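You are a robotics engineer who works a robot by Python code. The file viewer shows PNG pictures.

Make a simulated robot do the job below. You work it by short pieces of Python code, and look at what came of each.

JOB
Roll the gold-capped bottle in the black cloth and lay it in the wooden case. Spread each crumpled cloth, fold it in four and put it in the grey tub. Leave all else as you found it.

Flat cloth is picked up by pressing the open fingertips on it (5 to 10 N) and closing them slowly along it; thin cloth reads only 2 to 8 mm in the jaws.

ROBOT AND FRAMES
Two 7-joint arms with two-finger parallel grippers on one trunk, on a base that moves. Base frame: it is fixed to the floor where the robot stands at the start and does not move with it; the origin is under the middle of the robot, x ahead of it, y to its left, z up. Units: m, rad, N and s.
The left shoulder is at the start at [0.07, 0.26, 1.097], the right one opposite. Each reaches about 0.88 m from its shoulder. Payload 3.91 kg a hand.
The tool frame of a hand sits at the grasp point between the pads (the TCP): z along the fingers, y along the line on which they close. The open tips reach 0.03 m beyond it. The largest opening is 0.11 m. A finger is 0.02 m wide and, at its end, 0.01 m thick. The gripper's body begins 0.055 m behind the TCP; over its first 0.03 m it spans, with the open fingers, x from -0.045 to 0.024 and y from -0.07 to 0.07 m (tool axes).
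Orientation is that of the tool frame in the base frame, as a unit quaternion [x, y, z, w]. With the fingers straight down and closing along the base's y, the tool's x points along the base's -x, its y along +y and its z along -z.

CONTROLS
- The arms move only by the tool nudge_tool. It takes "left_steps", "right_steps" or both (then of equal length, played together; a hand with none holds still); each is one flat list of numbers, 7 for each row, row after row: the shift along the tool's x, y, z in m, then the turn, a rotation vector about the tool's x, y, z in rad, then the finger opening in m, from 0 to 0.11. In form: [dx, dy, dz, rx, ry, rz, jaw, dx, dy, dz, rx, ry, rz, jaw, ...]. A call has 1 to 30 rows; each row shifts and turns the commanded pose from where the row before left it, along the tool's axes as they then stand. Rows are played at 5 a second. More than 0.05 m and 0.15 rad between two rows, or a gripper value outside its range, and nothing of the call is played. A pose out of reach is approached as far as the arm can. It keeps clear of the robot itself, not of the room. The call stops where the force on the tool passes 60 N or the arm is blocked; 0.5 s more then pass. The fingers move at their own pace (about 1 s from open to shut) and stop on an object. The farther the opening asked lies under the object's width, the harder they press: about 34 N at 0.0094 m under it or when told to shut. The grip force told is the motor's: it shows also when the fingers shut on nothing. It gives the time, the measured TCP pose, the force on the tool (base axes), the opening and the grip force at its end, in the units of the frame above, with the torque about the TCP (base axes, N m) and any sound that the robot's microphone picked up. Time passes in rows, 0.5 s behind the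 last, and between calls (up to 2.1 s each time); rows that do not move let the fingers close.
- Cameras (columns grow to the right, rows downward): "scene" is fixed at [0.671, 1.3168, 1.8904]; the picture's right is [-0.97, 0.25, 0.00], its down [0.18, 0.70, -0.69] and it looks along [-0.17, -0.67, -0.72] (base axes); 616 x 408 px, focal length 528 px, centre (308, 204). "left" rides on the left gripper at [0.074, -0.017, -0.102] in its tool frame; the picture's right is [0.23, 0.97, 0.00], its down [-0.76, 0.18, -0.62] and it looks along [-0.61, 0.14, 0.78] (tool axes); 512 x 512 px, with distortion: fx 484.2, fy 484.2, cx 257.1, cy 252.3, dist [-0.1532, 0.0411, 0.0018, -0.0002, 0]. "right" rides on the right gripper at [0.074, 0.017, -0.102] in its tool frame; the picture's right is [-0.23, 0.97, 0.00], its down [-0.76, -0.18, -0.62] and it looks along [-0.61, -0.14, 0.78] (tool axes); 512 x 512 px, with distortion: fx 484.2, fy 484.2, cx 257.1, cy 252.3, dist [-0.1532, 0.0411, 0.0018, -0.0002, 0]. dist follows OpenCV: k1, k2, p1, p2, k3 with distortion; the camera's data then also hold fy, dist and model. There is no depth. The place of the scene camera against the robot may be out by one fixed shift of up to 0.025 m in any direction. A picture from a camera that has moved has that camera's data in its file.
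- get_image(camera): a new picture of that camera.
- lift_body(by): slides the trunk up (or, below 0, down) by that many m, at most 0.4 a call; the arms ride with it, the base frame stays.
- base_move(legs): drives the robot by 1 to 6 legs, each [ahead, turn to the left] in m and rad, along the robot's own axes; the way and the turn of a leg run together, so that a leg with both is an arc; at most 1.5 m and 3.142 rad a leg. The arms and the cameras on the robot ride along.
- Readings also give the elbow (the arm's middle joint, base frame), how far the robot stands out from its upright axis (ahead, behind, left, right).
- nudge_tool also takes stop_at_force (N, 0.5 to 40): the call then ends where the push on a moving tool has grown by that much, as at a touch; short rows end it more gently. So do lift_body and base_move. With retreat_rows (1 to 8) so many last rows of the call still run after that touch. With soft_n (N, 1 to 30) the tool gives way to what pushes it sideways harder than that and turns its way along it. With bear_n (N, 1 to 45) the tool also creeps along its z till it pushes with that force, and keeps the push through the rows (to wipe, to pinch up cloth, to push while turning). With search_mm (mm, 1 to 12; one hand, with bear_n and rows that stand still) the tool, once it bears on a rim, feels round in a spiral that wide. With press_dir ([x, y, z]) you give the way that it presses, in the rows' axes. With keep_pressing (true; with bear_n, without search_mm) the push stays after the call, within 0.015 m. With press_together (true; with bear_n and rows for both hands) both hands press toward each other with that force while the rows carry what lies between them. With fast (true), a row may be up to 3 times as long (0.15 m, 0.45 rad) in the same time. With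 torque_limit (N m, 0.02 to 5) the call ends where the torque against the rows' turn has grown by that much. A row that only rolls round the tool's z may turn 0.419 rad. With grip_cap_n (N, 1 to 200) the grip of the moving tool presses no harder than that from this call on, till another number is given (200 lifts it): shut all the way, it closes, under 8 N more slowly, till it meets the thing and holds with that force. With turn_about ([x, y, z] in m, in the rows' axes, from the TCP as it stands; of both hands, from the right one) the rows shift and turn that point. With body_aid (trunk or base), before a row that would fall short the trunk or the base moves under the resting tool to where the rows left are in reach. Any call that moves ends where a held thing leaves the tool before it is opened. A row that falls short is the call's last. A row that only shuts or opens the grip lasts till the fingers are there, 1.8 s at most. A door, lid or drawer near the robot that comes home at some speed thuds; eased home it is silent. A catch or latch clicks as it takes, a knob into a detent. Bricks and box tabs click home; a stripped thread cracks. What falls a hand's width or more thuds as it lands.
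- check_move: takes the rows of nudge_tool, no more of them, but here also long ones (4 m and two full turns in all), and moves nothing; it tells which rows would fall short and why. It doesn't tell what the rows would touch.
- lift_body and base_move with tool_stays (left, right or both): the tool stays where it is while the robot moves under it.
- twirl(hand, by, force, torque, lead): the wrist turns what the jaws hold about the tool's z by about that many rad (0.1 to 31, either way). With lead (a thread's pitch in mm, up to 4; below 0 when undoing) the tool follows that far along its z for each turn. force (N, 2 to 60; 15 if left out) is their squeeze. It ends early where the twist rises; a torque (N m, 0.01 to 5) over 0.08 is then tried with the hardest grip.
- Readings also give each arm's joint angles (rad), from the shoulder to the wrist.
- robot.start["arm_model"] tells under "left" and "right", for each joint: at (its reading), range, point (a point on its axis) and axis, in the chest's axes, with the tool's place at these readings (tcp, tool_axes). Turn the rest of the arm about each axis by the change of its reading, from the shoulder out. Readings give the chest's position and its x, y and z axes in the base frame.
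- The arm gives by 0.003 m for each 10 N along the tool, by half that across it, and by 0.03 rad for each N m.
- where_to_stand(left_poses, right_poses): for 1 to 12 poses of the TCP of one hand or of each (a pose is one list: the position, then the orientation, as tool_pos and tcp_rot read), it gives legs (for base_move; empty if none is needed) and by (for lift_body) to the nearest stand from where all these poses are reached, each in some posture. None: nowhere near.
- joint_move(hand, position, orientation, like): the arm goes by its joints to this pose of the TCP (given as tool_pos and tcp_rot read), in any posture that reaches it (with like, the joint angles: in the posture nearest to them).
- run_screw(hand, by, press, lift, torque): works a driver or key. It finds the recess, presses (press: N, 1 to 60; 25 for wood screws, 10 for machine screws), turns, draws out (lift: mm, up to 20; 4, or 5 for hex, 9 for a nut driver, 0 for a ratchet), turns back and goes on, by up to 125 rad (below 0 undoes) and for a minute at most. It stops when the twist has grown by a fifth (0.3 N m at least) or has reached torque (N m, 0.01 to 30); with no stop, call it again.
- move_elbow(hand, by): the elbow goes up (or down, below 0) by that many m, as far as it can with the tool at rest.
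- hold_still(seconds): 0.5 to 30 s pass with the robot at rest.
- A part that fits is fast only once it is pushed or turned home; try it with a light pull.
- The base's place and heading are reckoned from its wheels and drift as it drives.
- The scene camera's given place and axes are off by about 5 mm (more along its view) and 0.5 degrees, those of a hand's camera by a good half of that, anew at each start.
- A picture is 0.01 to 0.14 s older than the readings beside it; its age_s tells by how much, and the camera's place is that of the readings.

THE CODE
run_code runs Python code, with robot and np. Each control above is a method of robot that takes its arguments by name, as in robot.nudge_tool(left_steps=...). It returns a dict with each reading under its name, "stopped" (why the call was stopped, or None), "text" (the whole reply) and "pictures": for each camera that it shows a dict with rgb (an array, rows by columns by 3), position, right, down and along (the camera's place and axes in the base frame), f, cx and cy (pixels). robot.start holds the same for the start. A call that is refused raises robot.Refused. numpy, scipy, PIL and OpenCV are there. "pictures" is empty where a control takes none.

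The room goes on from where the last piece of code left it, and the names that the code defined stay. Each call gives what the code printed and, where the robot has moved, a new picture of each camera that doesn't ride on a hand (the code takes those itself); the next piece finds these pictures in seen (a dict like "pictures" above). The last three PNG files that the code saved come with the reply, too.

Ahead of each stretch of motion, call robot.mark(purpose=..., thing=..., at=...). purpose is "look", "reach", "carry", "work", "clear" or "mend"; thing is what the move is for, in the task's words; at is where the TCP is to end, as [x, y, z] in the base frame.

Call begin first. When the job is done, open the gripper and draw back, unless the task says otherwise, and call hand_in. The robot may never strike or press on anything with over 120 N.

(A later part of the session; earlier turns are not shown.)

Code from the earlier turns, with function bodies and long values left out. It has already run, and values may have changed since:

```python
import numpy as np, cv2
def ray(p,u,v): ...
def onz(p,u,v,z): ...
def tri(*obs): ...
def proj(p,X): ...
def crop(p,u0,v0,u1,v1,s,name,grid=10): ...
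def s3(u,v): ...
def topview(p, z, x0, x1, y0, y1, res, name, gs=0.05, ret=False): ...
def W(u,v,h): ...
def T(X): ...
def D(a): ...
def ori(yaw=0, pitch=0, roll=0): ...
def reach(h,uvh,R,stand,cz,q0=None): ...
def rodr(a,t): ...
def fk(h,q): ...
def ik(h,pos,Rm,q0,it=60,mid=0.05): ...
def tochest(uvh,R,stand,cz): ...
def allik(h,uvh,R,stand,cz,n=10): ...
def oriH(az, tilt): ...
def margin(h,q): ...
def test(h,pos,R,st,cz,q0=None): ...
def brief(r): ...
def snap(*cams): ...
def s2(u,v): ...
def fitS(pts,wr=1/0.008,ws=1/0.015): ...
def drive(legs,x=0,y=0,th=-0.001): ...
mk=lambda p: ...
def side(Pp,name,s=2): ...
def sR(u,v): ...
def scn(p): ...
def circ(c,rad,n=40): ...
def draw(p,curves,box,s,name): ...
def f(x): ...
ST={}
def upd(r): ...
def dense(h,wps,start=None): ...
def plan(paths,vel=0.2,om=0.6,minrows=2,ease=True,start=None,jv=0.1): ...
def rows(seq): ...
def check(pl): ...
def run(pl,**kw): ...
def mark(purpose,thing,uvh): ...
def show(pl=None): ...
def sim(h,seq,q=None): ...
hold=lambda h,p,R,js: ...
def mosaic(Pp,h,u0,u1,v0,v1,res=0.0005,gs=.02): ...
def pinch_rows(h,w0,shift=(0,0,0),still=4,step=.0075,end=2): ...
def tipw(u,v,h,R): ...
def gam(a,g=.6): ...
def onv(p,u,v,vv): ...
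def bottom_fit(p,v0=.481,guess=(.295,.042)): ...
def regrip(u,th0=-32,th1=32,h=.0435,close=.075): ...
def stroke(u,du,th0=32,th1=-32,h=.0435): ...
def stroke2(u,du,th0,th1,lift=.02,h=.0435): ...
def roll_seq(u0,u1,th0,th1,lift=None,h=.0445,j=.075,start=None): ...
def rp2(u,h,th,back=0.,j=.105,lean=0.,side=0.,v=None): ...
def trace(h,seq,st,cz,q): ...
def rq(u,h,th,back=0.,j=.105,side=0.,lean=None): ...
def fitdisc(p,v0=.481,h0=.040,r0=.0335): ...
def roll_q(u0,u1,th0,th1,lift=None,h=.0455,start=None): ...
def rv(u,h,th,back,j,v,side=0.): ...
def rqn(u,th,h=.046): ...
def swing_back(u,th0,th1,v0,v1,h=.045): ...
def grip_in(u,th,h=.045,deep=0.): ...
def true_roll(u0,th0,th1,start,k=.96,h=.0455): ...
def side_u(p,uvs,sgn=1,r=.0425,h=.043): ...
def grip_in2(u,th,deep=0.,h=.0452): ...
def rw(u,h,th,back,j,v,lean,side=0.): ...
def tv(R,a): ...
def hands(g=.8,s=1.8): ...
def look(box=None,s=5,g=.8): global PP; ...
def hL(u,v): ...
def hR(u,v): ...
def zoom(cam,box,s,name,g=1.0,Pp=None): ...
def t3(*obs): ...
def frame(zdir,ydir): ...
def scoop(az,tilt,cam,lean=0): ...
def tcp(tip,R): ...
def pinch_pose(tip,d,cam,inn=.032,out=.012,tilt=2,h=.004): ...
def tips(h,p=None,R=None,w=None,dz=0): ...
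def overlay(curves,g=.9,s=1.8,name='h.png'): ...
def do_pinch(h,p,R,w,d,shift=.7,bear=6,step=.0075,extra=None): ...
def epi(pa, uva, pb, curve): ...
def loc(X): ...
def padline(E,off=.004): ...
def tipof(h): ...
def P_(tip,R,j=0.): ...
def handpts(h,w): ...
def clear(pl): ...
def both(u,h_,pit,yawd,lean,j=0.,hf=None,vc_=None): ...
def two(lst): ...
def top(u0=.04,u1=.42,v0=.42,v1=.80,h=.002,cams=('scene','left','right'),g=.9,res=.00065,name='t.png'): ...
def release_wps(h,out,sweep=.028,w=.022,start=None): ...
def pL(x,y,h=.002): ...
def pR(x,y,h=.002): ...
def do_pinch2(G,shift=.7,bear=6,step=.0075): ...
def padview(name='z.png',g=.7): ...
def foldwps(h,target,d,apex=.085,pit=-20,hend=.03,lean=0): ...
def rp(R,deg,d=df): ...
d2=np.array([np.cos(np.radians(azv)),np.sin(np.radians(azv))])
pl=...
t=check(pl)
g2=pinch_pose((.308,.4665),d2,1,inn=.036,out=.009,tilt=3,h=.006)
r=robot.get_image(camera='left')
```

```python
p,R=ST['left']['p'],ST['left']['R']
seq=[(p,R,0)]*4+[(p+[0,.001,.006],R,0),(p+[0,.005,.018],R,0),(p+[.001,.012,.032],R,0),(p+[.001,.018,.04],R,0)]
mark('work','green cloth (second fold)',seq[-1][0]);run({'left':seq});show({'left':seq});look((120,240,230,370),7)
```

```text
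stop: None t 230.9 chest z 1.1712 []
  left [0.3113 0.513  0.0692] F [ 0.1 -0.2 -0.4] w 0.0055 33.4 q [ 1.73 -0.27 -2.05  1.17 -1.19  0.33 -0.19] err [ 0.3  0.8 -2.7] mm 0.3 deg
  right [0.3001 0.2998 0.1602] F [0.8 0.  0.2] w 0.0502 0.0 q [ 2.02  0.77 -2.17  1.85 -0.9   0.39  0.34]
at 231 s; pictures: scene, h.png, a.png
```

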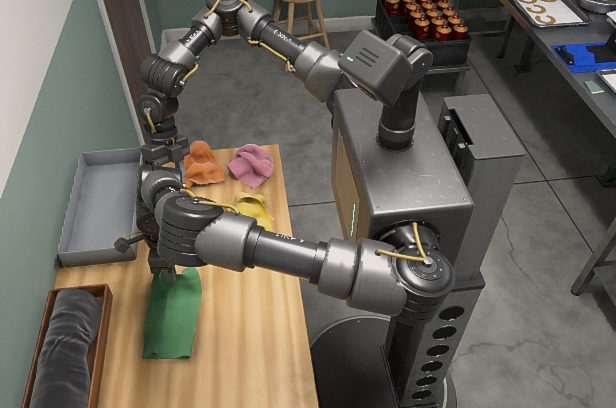

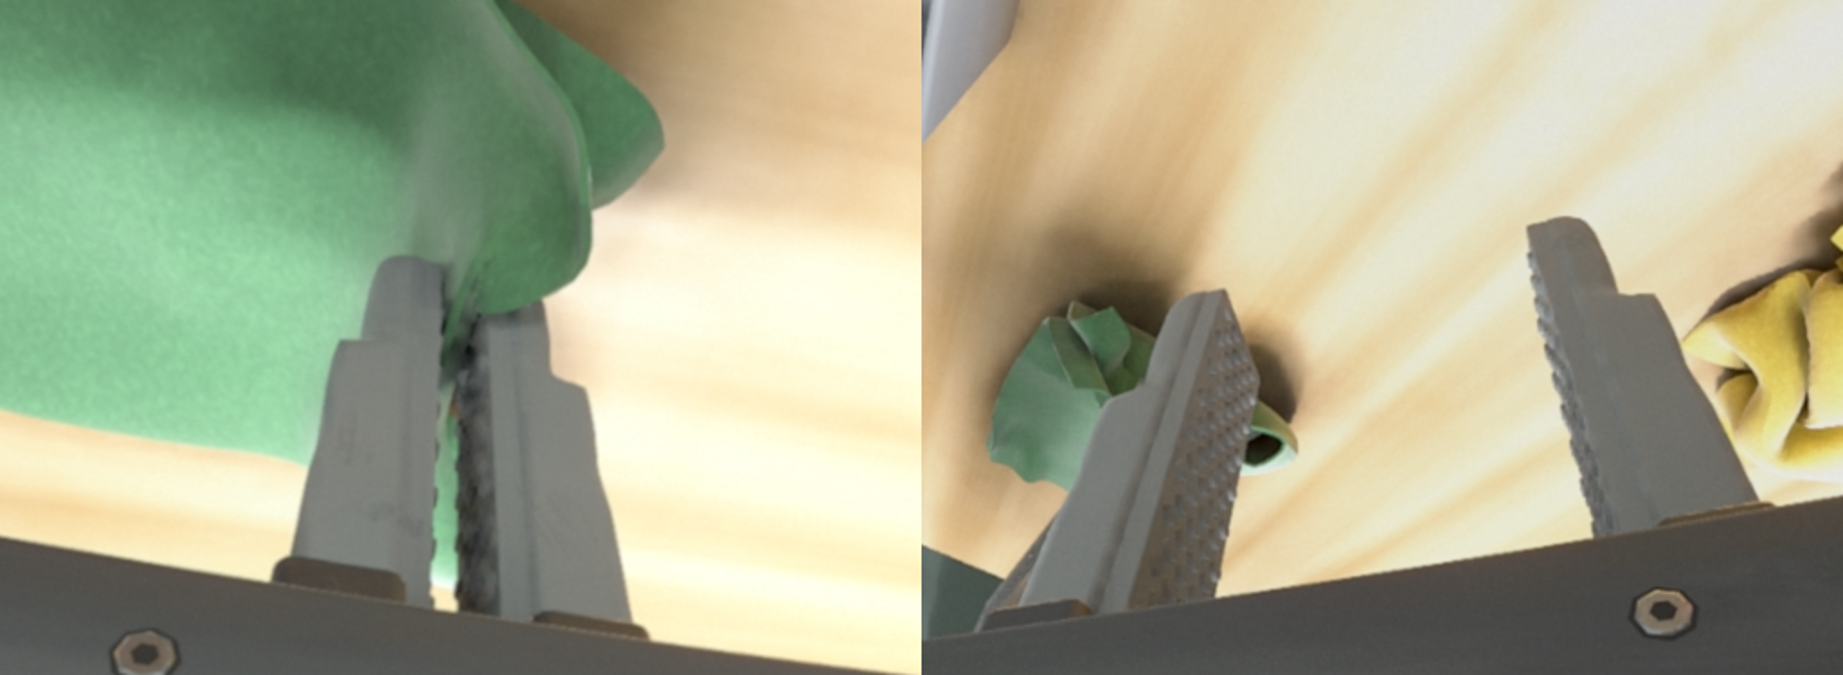

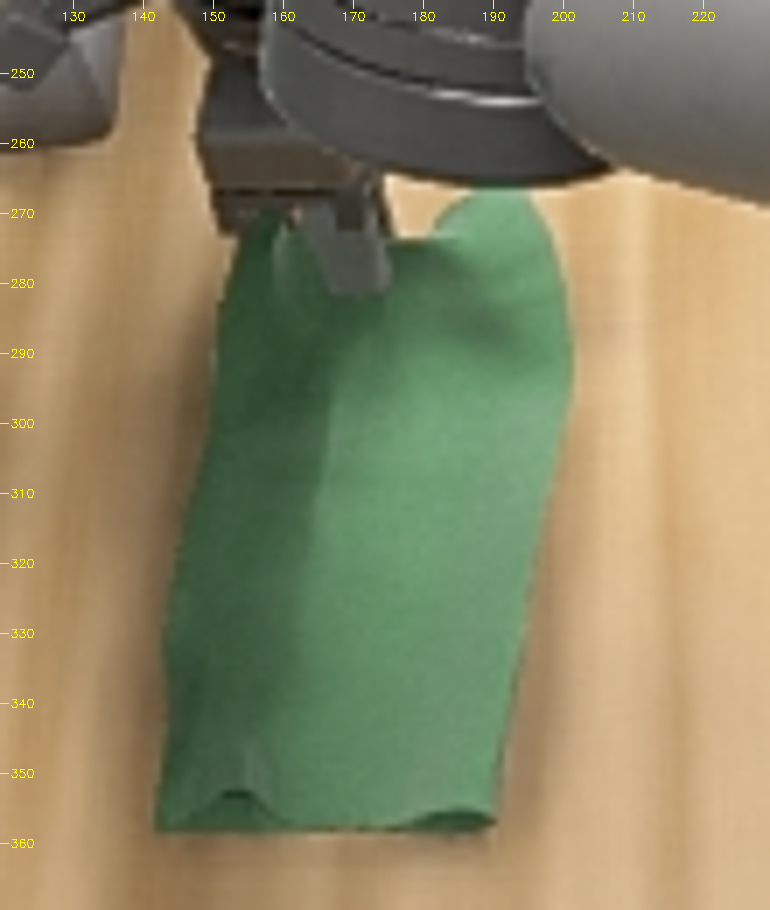

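```python
R=ST['left']['R'];dv=np.array([.085,.996])
def rq(deg,R=R,d=dv): return rp(R,deg,d)
pl=plan({'left':[P_((.313,.545,.075),rq(-5)),P_((.316,.59,.09),rq(-17)),P_((.319,.64,.07),rq(-30)),P_((.321,.668,.04),rq(-38))]},vel=.1)
t=check(pl);print(t,clear(pl))
if 'short' not in t:
    mark('work','green cloth (second fold)',pl['left'][-1][0]);run(pl);show(pl);look((120,260,230,380),7);top(.2,.44,.54,.78,res=.0004)
```

```text
every row is in reach {'left': {}}
stop: None t 233.7 chest z 1.1688 []
  left [0.3217 0.6859 0.064 ] F [ 0.1 -0.2 -0.3] w 0.0052 31.7 q [ 1.57  0.58 -1.87  1.65 -0.74  0.29 -0.5 ] err [-0.8  0.8 -0.6] mm 0.3 deg
  right [0.3001 0.3002 0.1603] F [ 1.   0.1 -0.2] w 0.0502 0.0 q [ 2.02  0.78 -2.16  1.85 -0.91  0.4   0.34]
at 234 s; pictures: scene, h.png, a.png, t.png
```

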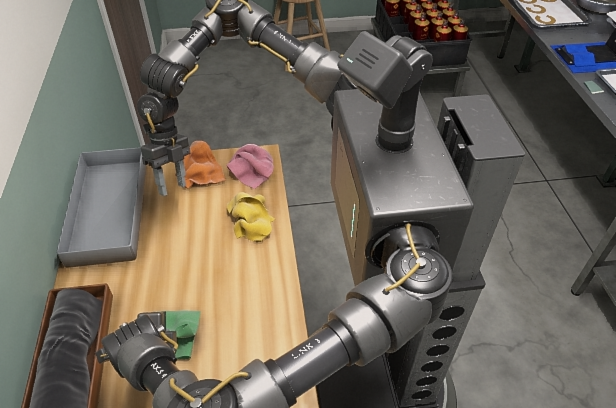

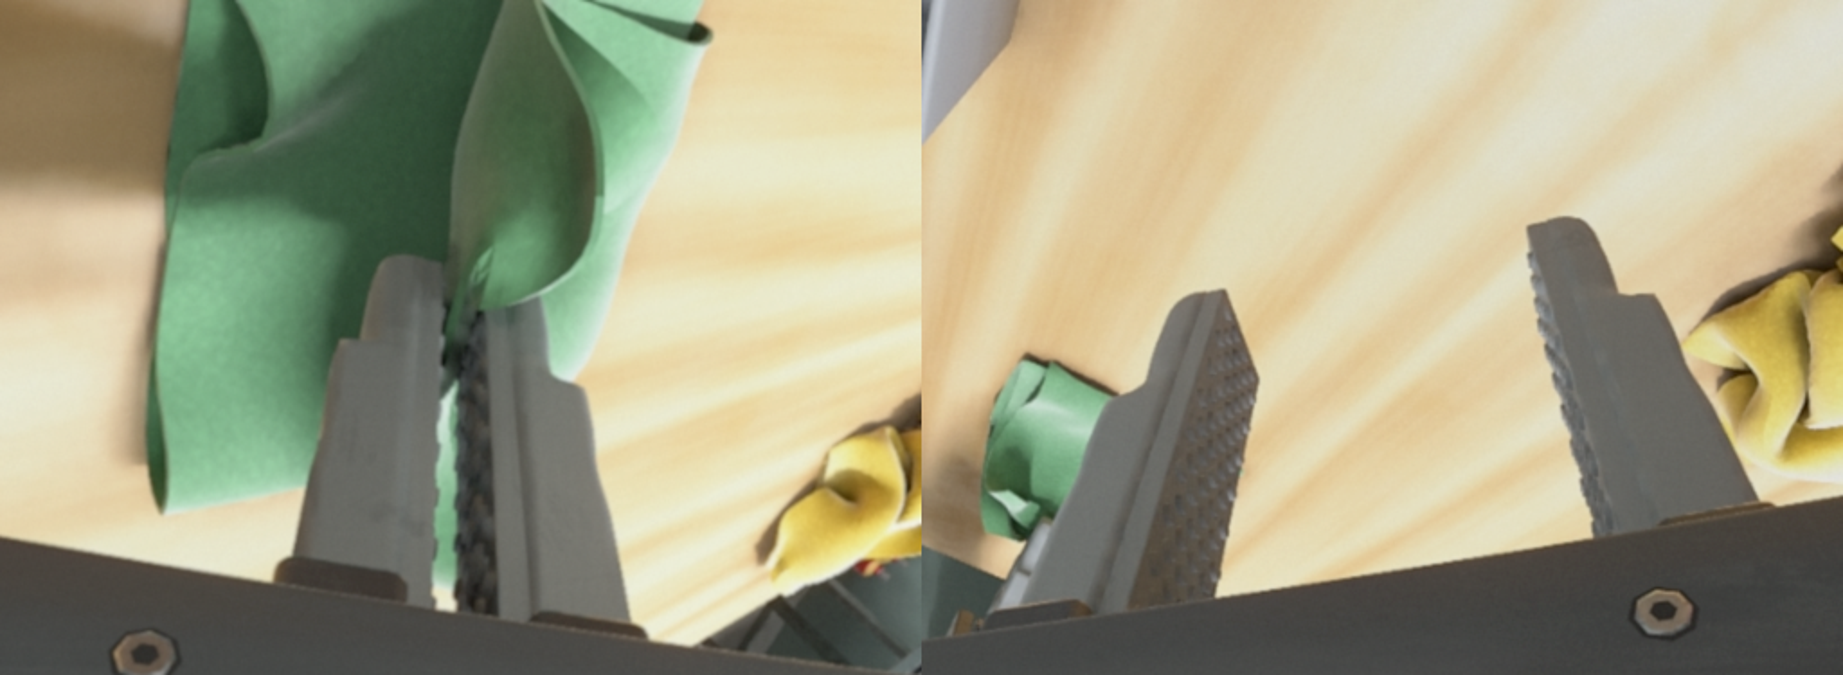

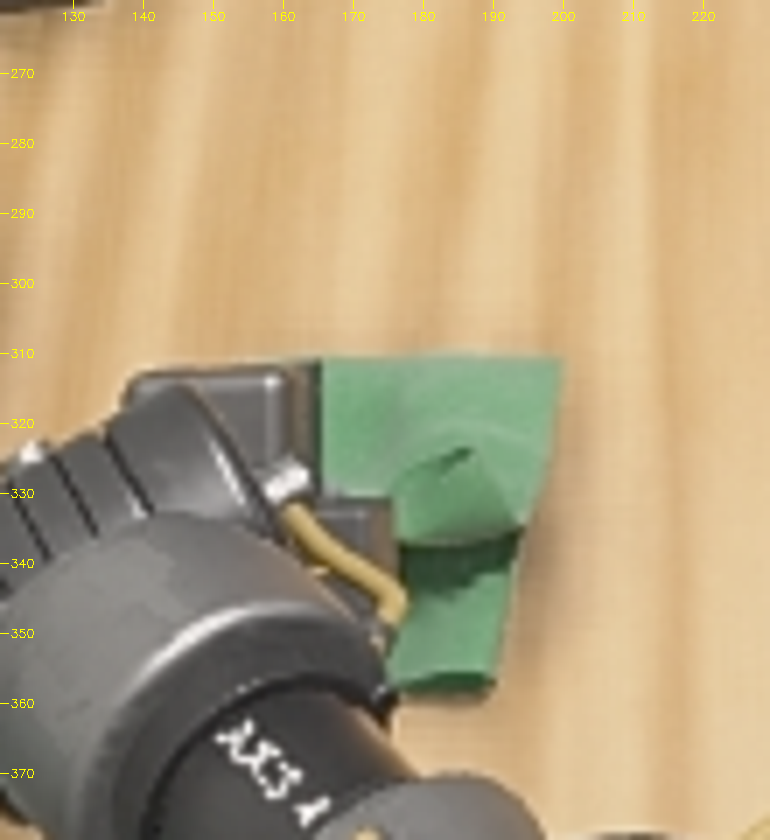

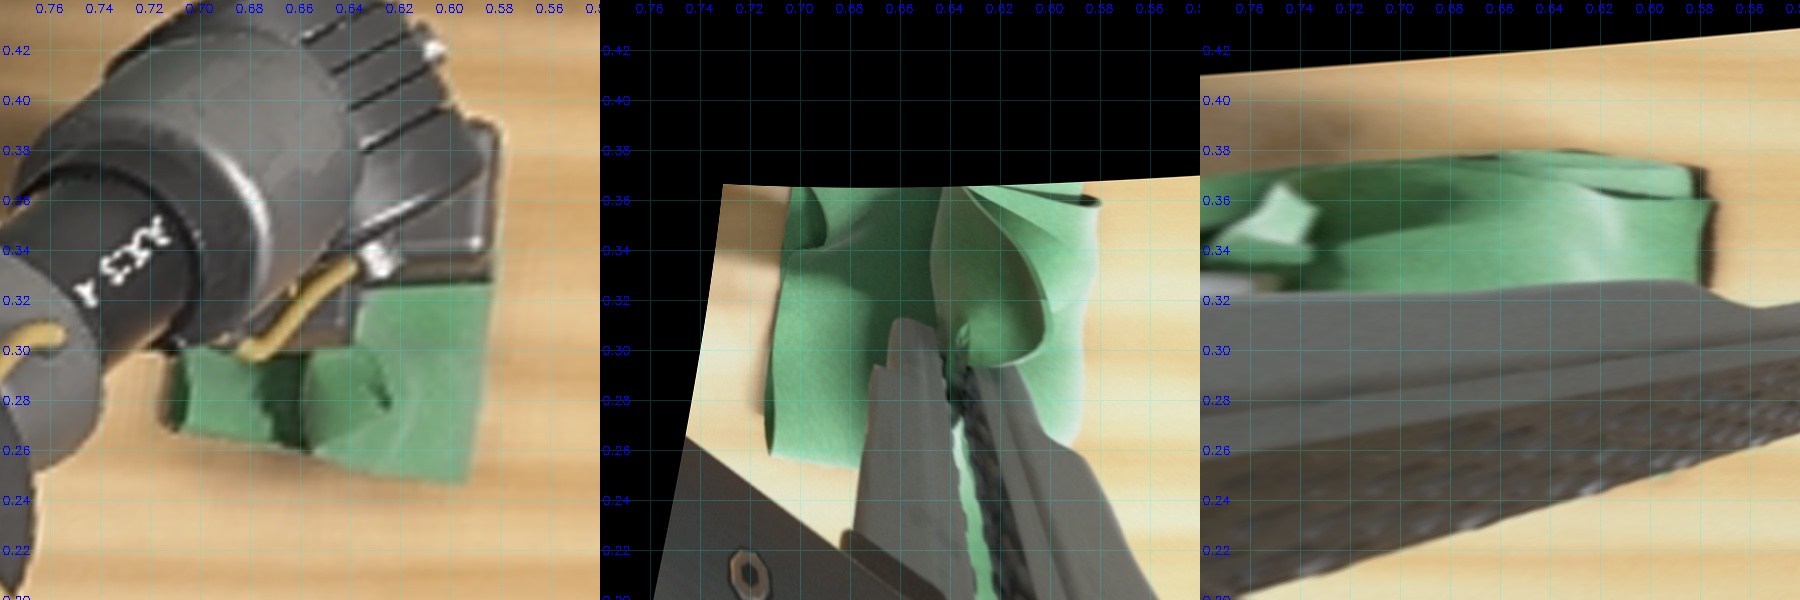

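```python
s0=pl['left'][-1];R2=rq(-54)
pa=plan({'left':[P_((.322,.681,.023),R2)]},vel=.06,start={'left':s0})
pb=plan({'left':[P_((.3225,.685,.026),R2,.02)]},vel=.02,minrows=4,ease=False,start={'left':pa['left'][-1]})
pc=plan({'left':[P_((.325,.712,.025),R2,.02),P_((.326,.732,.032),rq(-50),.024),P_((.32,.75,.09),rq(-38),.03)]},vel=.08,start={'left':pb['left'][-1]})
al={'left':pa['left']+pb['left'][1:]+pc['left'][1:]};t=check(al);print(t,clear(al))
if 'short' not in t:
    mark('work','green cloth (second fold)',pa['left'][-1][0]);run({'left':pa['left']+pb['left'][1:]});look();import shutil;shutil.copy('h.png','h0.png')
```

```text
every row is in reach {'left': {'case': (0.024, 10), 'table': (0.022, 4)}}
at 236 s; pictures: scene, h.png, h0.png
```

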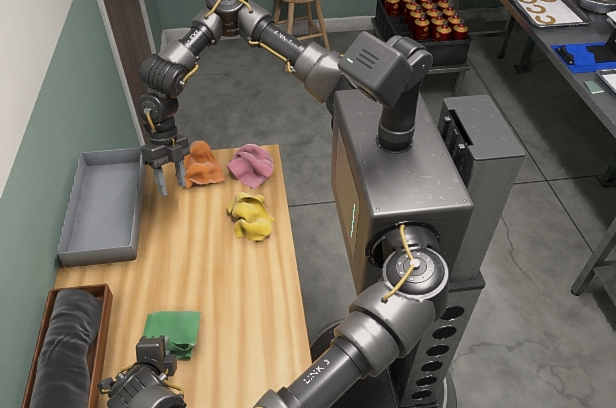

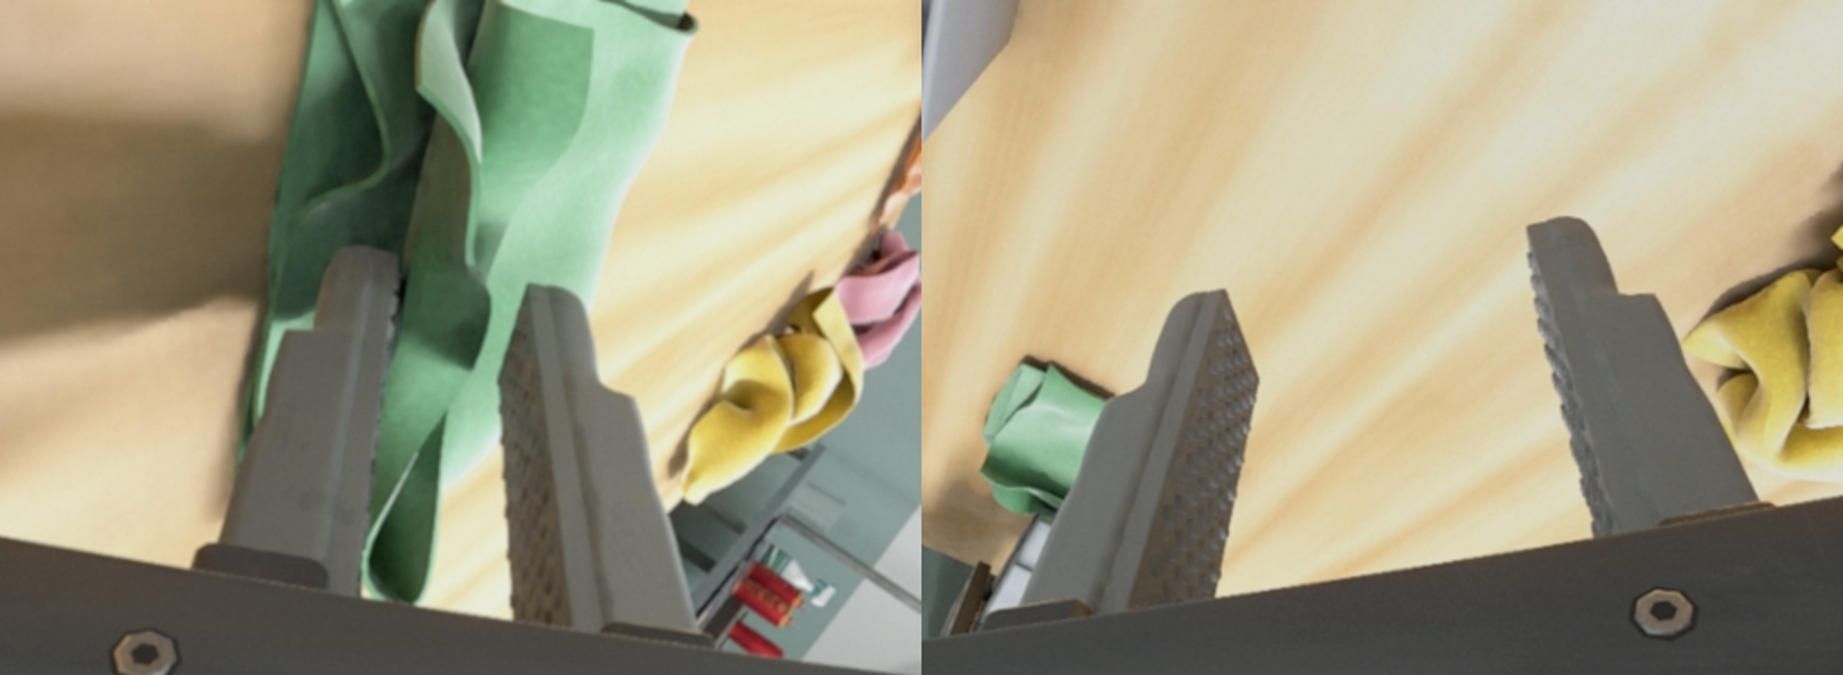

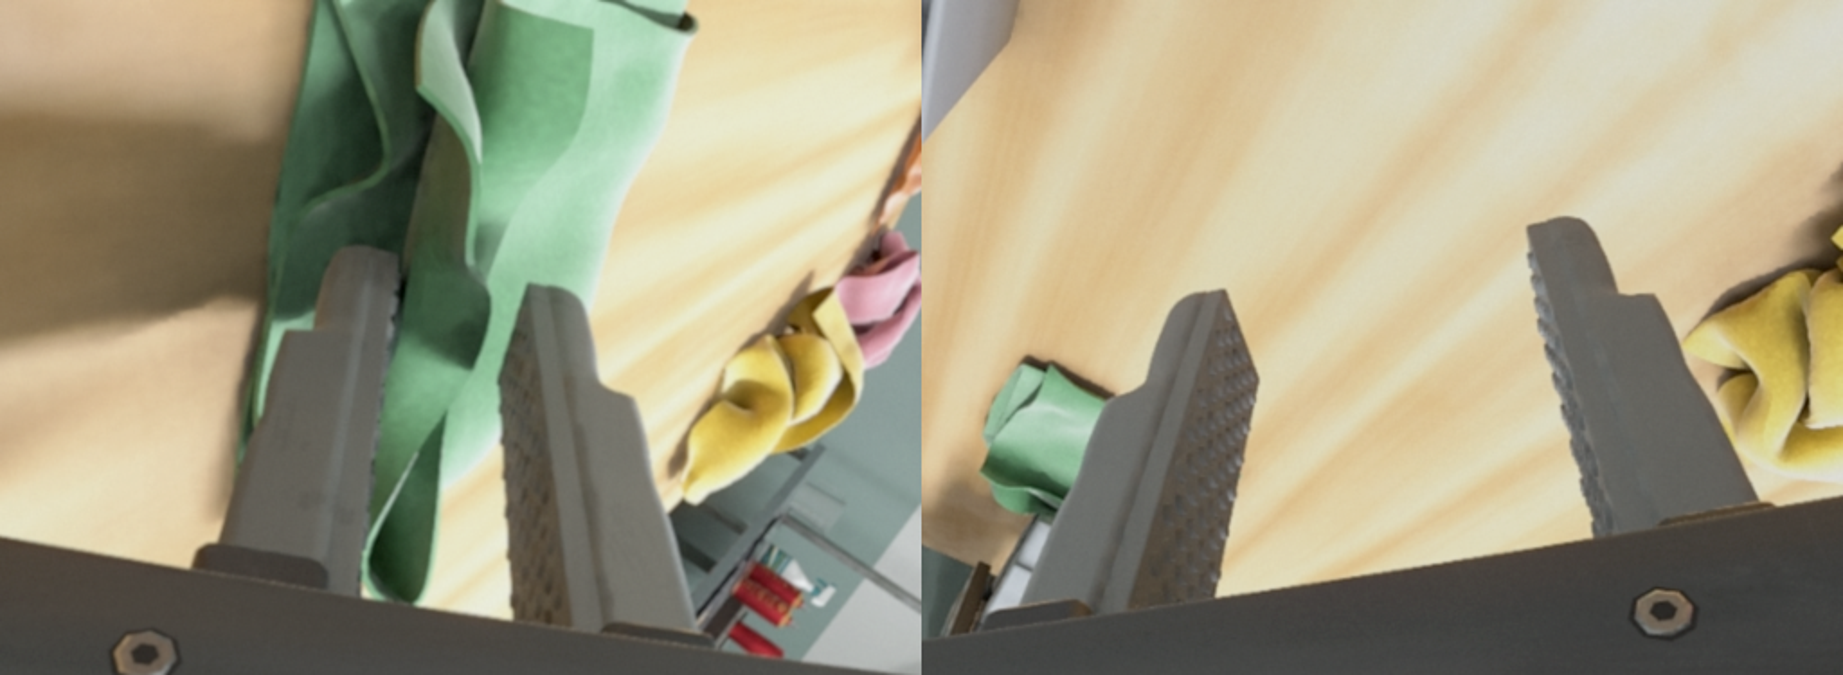

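```python
pc=plan({'left':[P_((.325,.708,.022),R2,.02),P_((.326,.73,.028),rq(-50),.022),P_((.30,.76,.09),rq(-36),.03)]},vel=.08,start={'left':pb['left'][-1]})
print(clear(pc));mark('clear','green cloth (second fold)',pc['left'][-1][0]);run(pc);show(pc);look((120,280,230,380),7);top(.2,.44,.54,.78,h=.008,res=.0004)
```

```text
{'left': {'case': (0.022, 2), 'table': (0.021, 2)}}
stop: None t 238.3 chest z 1.1716 []
  left [0.3003 0.7766 0.1155] F [ 0.  -0.2 -0.3] w 0.0311 0.1 q [ 1.7   0.79 -1.89  1.78 -0.85  0.38 -0.56] err [-1.   0.3  0.3] mm 0.3 deg
  right [0.3002 0.3001 0.1602] F [ 0.7 -0.2 -0.1] w 0.0502 0.0 q [ 2.02  0.77 -2.17  1.85 -0.9   0.39  0.34]
at 238 s; pictures: scene, h.png, a.png, t.png
```

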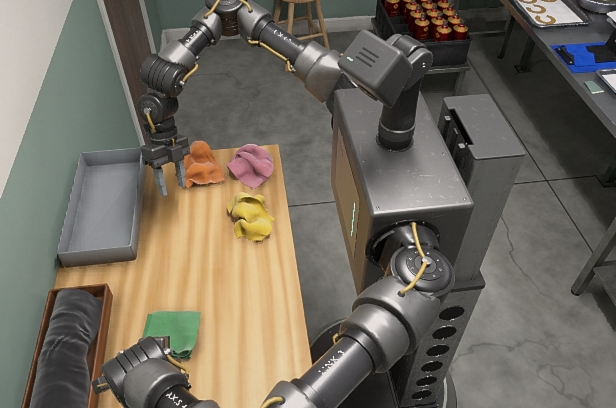

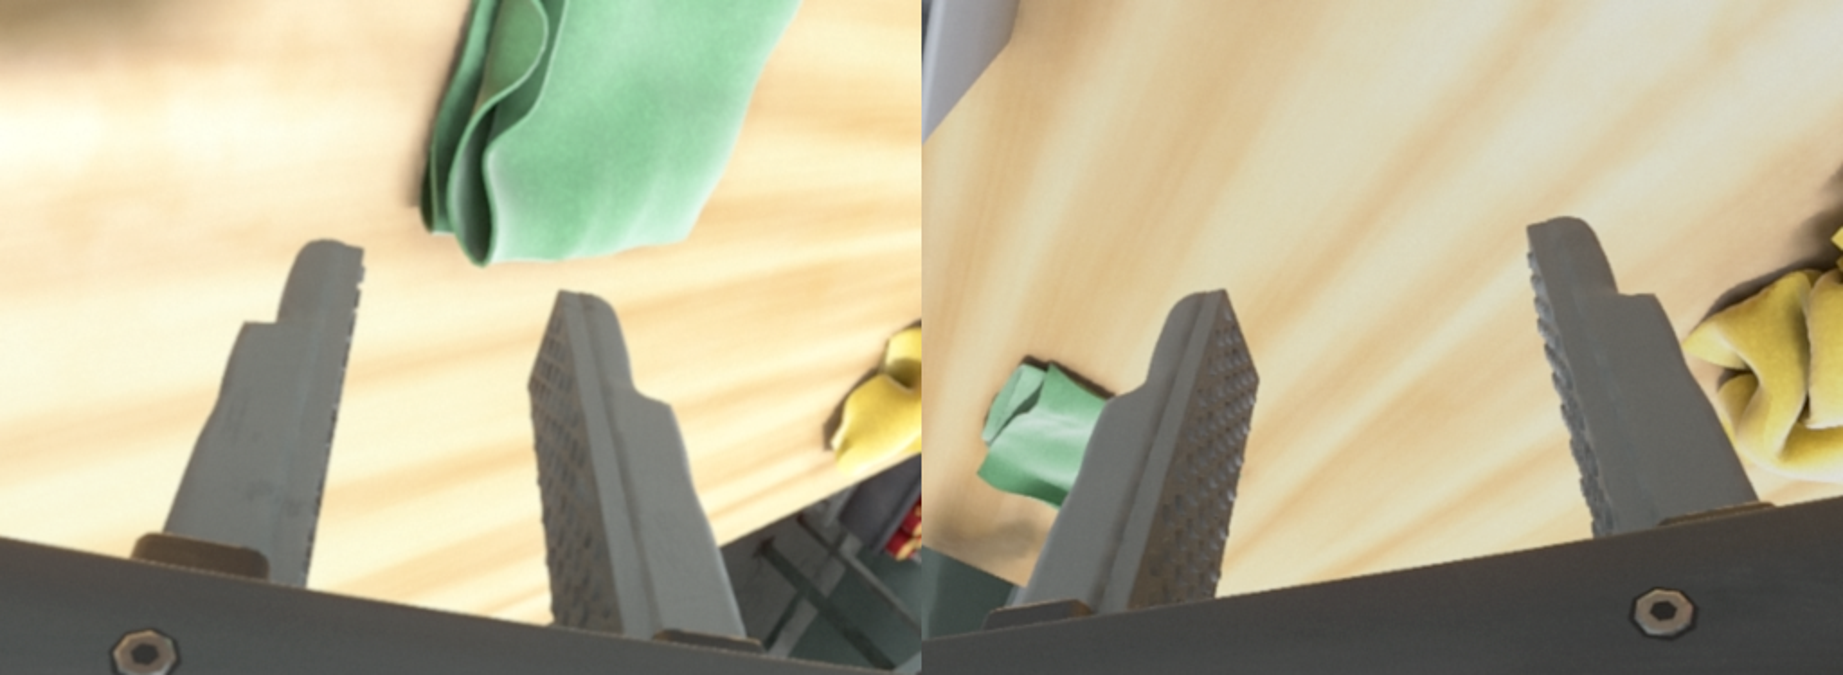

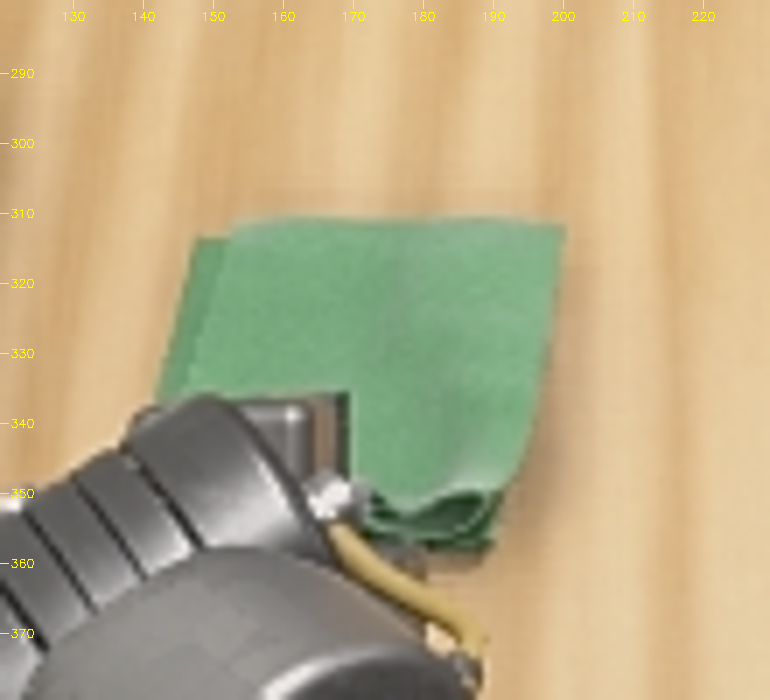

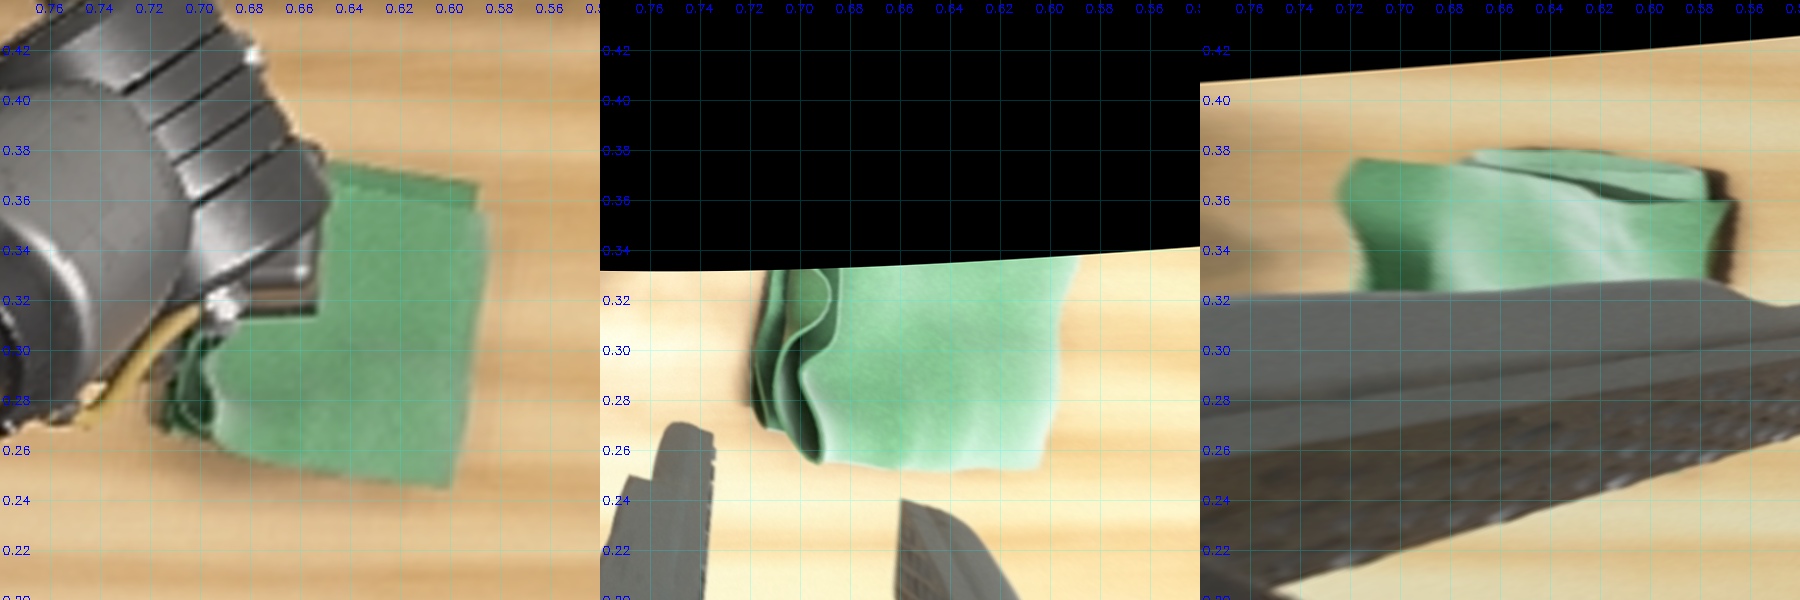

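```python
d3=np.array([np.cos(np.radians(84)),np.sin(np.radians(84))])
g3=pinch_pose((.306,.592),d3,1,inn=.042,out=.012,tilt=5,h=.008)
pl=plan({'right':[((.305,.45,.14),ori(160,0,10),.054),(g3[0]+[0,0,.055],g3[1],g3[2])],'left':[((.28,.79,.16),ori(-160,0,-38),.03),((.26,.80,.20),ori(-135,0,-40),.03)]},vel=.18)
t=check(pl);print(t,clear(pl))
if 'short' not in t:
    mark('reach','green cloth (folded)',g3[0]+[0,0,.055]);run(pl);show(pl);look((120,280,230,380),7);top(.2,.44,.54,.78,h=.008,res=.0004);overlay(tips('right',g3[0],g3[1],g3[2]))
```

```text
every row is in reach {'right': {}, 'left': {}}
stop: None t 240.8 chest z 1.1714 []
  left [0.2598 0.8007 0.1996] F [ 0.2  0.  -0.2] w 0.0311 0.0 q [ 1.77  1.01 -1.72  1.99 -0.9   0.45  0.37] err [-0.2  0.7 -0.4] mm 0.2 deg
  right [0.3075 0.6047 0.0933] F [ 0.3 -0.1  0.2] w 0.0532 0.0 q [ 1.86 -0.13 -2.13  1.44 -0.92  0.35  0.16] err [0.2 0.3 0.4] mm 0.3 deg
at 241 s; pictures: scene, a.png, t.png, h.png
```

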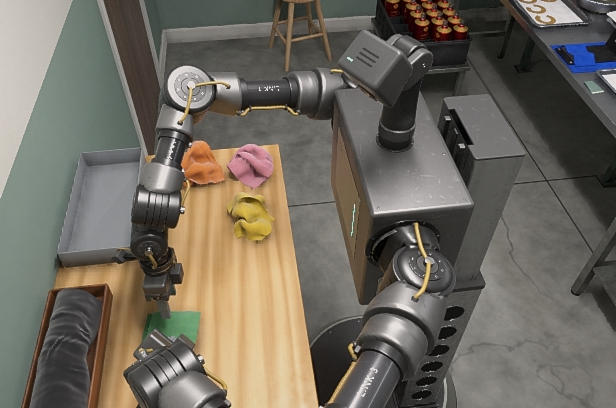

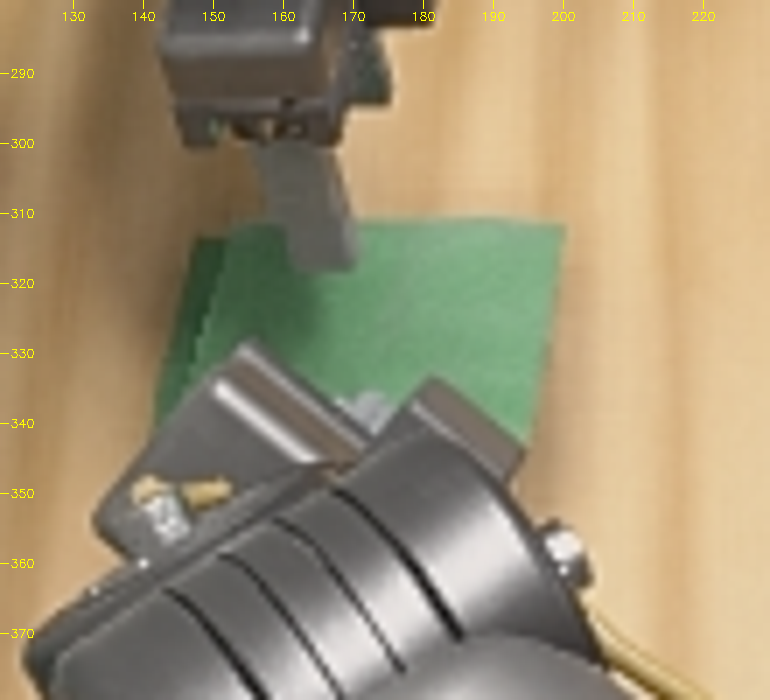

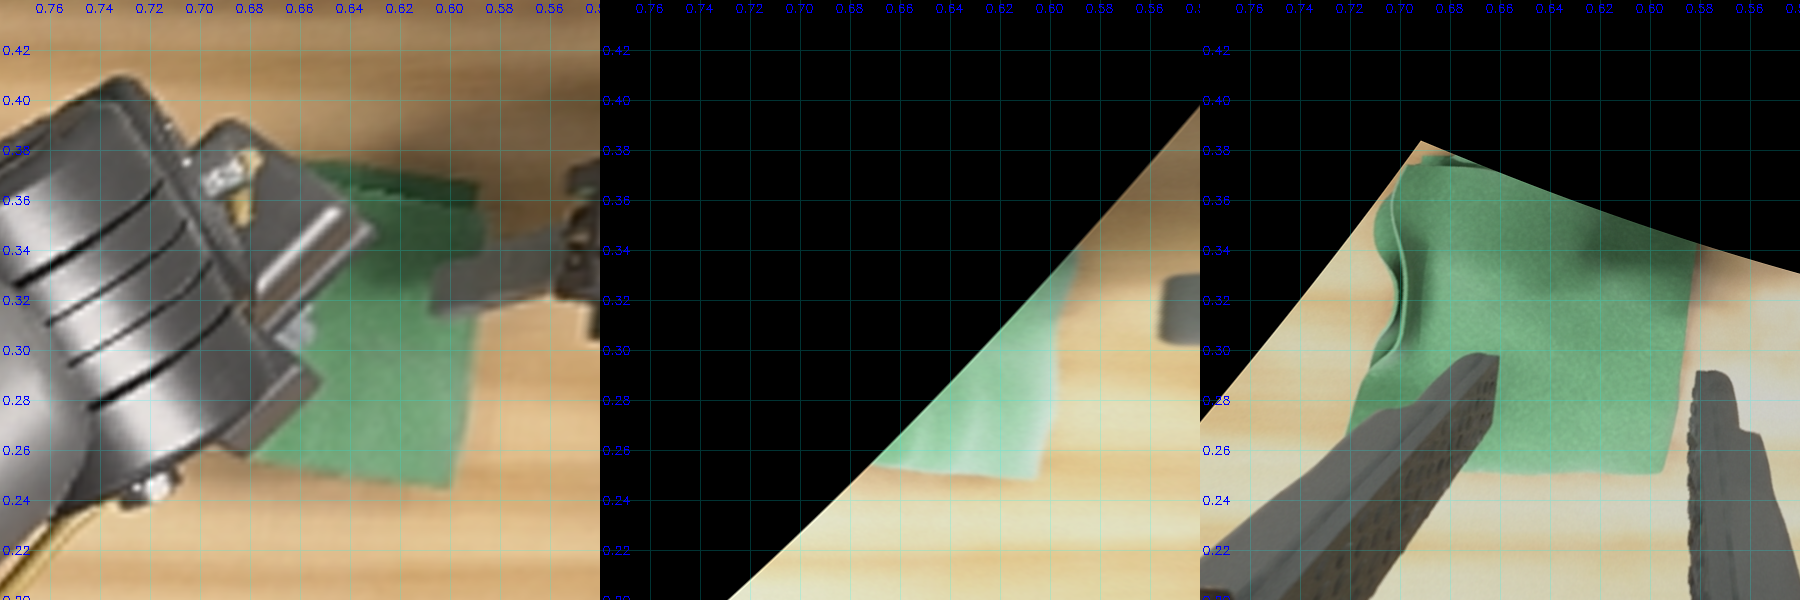

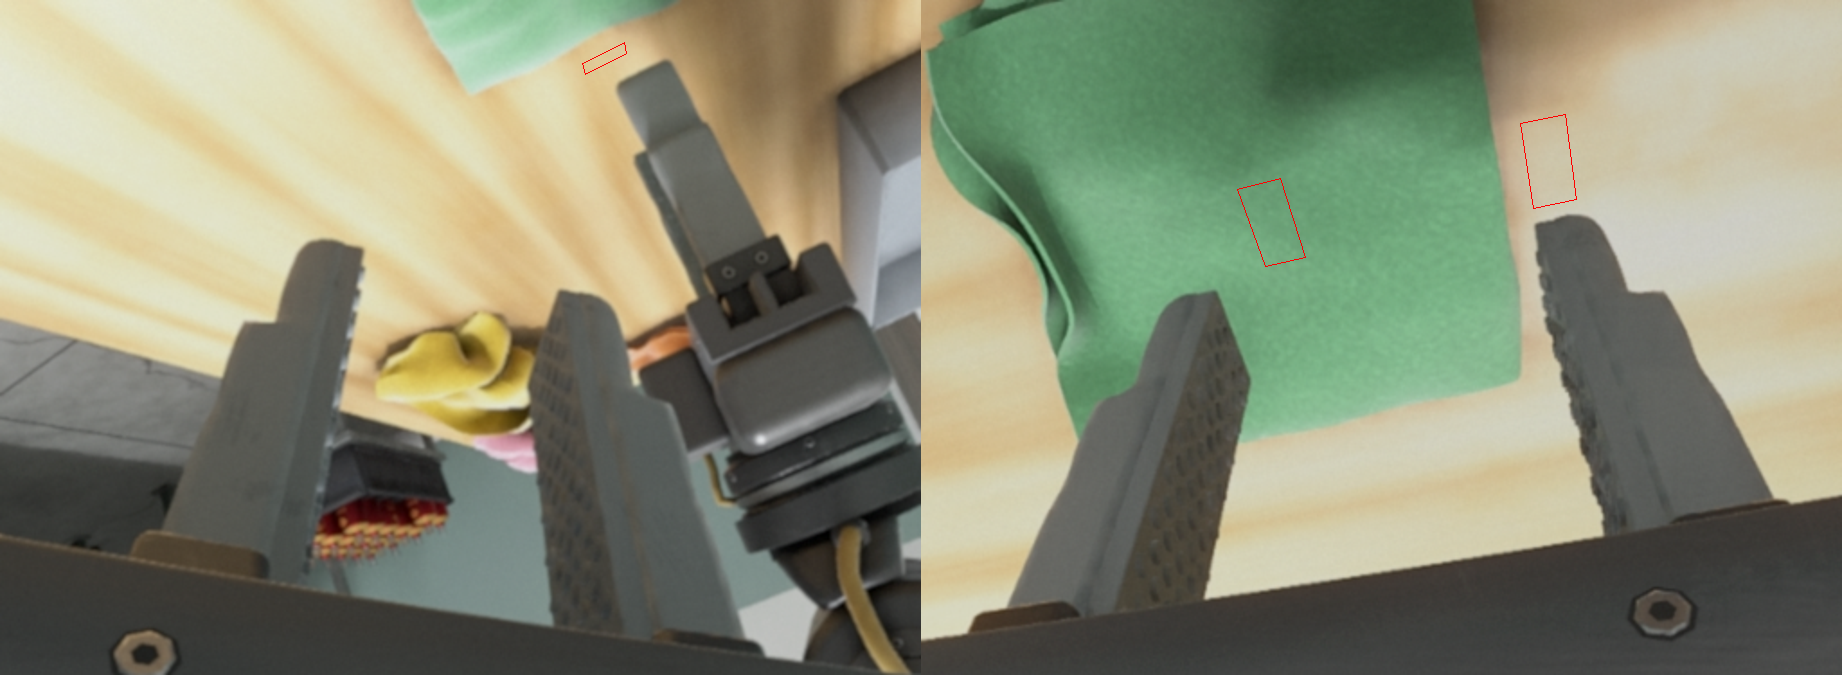

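```python
def do_pinch(h,p,R,w,d,shift=.7,bear=6,step=.0075,end=3):
    pl=plan({h:[(p+[0,0,.001],R,w)]},vel=.1);run(pl)
    seq=pinch_rows(h,w,d*w/2*shift,still=3,step=step,end=end)
    run({h:seq},bear_n=bear);show({h:seq});print(ST['r'].get(h+'_mean force'))
g3=pinch_pose((.308,.586),d3,1,inn=.043,out=.011,tilt=5,h=.008)
mark('reach','green cloth (folded)',g3[0]);do_pinch('right',*g3);look((120,280,230,380),7)
```

```text
stop: None t 245.1 chest z 1.1714 []
  left [0.2593 0.8005 0.1997] F [ 0.2  0.1 -0.3] w 0.0311 0.1 q [ 1.76  1.01 -1.72  1.99 -0.9   0.45  0.37] 
  right [0.3116 0.6182 0.0326] F [ 0.1 -1.9  6. ] w 0.0038 10.2 q [ 1.73 -0.19 -2.18  1.31 -0.88  0.29  0.11] err [ 0.8  0.  -6.6] mm 0.5 deg
[-0.01, -1.69, 6.0]
at 245 s; pictures: scene, h.png, a.png
```

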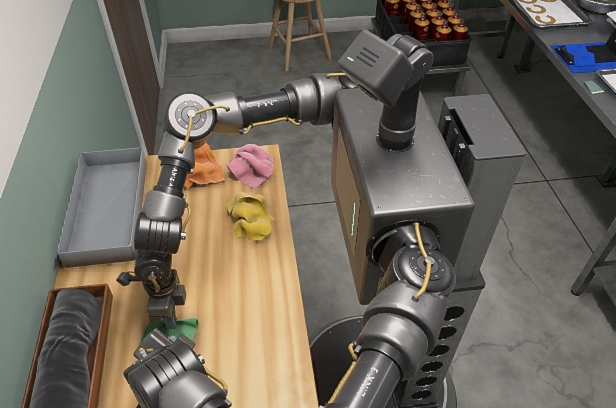

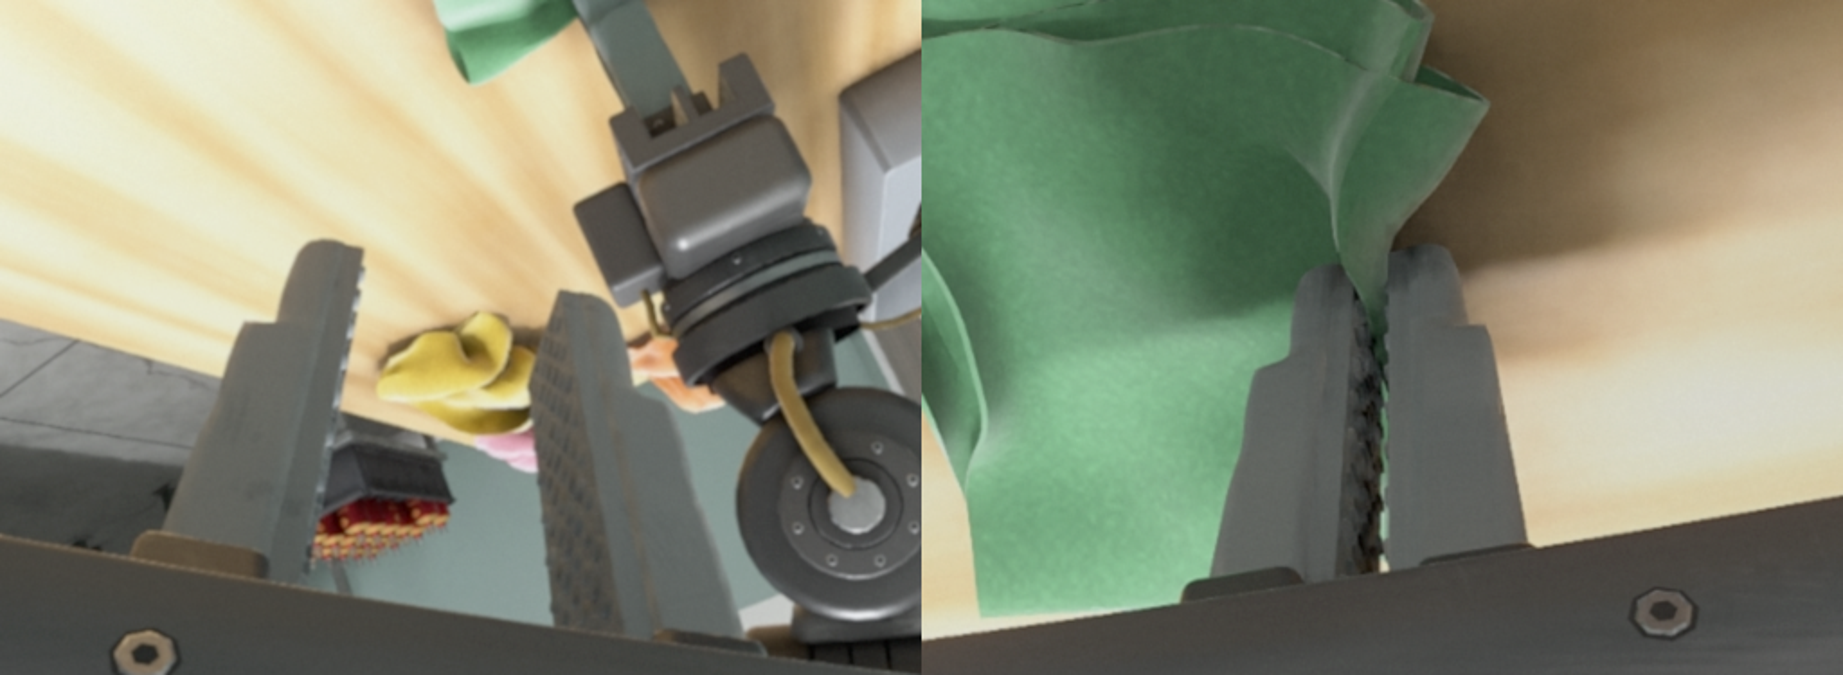

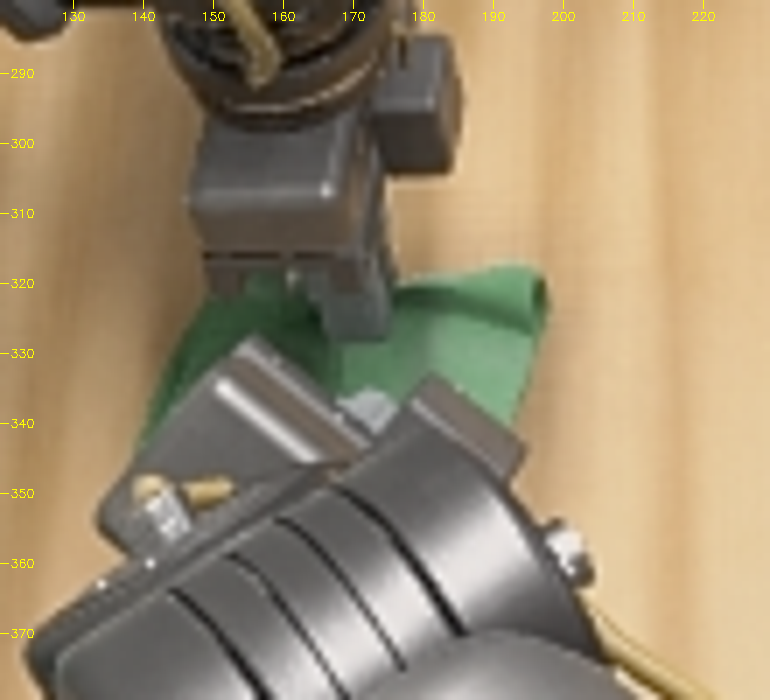

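```python
p,R=ST['right']['p'],ST['right']['R']
seq=[(p,R,0)]*3+[(p+[0,0,.005],R,0),(p+[0,0,.016],R,0),(p+[0,0,.032],R,0),(p+[0,0,.05],R,0),(p+[0,0,.064],R,0),(p+[0,0,.07],R,0)]
mark('carry','green cloth (folded)',seq[-1][0]);run({'right':seq});show({'right':seq});look((120,260,230,380),7)
```

```text
stop: None t 247.1 chest z 1.1709 []
  left [0.2599 0.8008 0.1994] F [ 0.  -0.1  0. ] w 0.0311 0.0 q [ 1.77  1.01 -1.72  1.99 -0.91  0.45  0.37] 
  right [0.3109 0.6193 0.1005] F [ 0.2 -0.3 -0.2] w 0.0035 8.8 q [ 1.82 -0.14 -2.05  1.37 -1.01  0.34  0.1 ] err [-0.7  1.1 -2.1] mm 0.1 deg
at 247 s; pictures: scene, h.png, a.png
```

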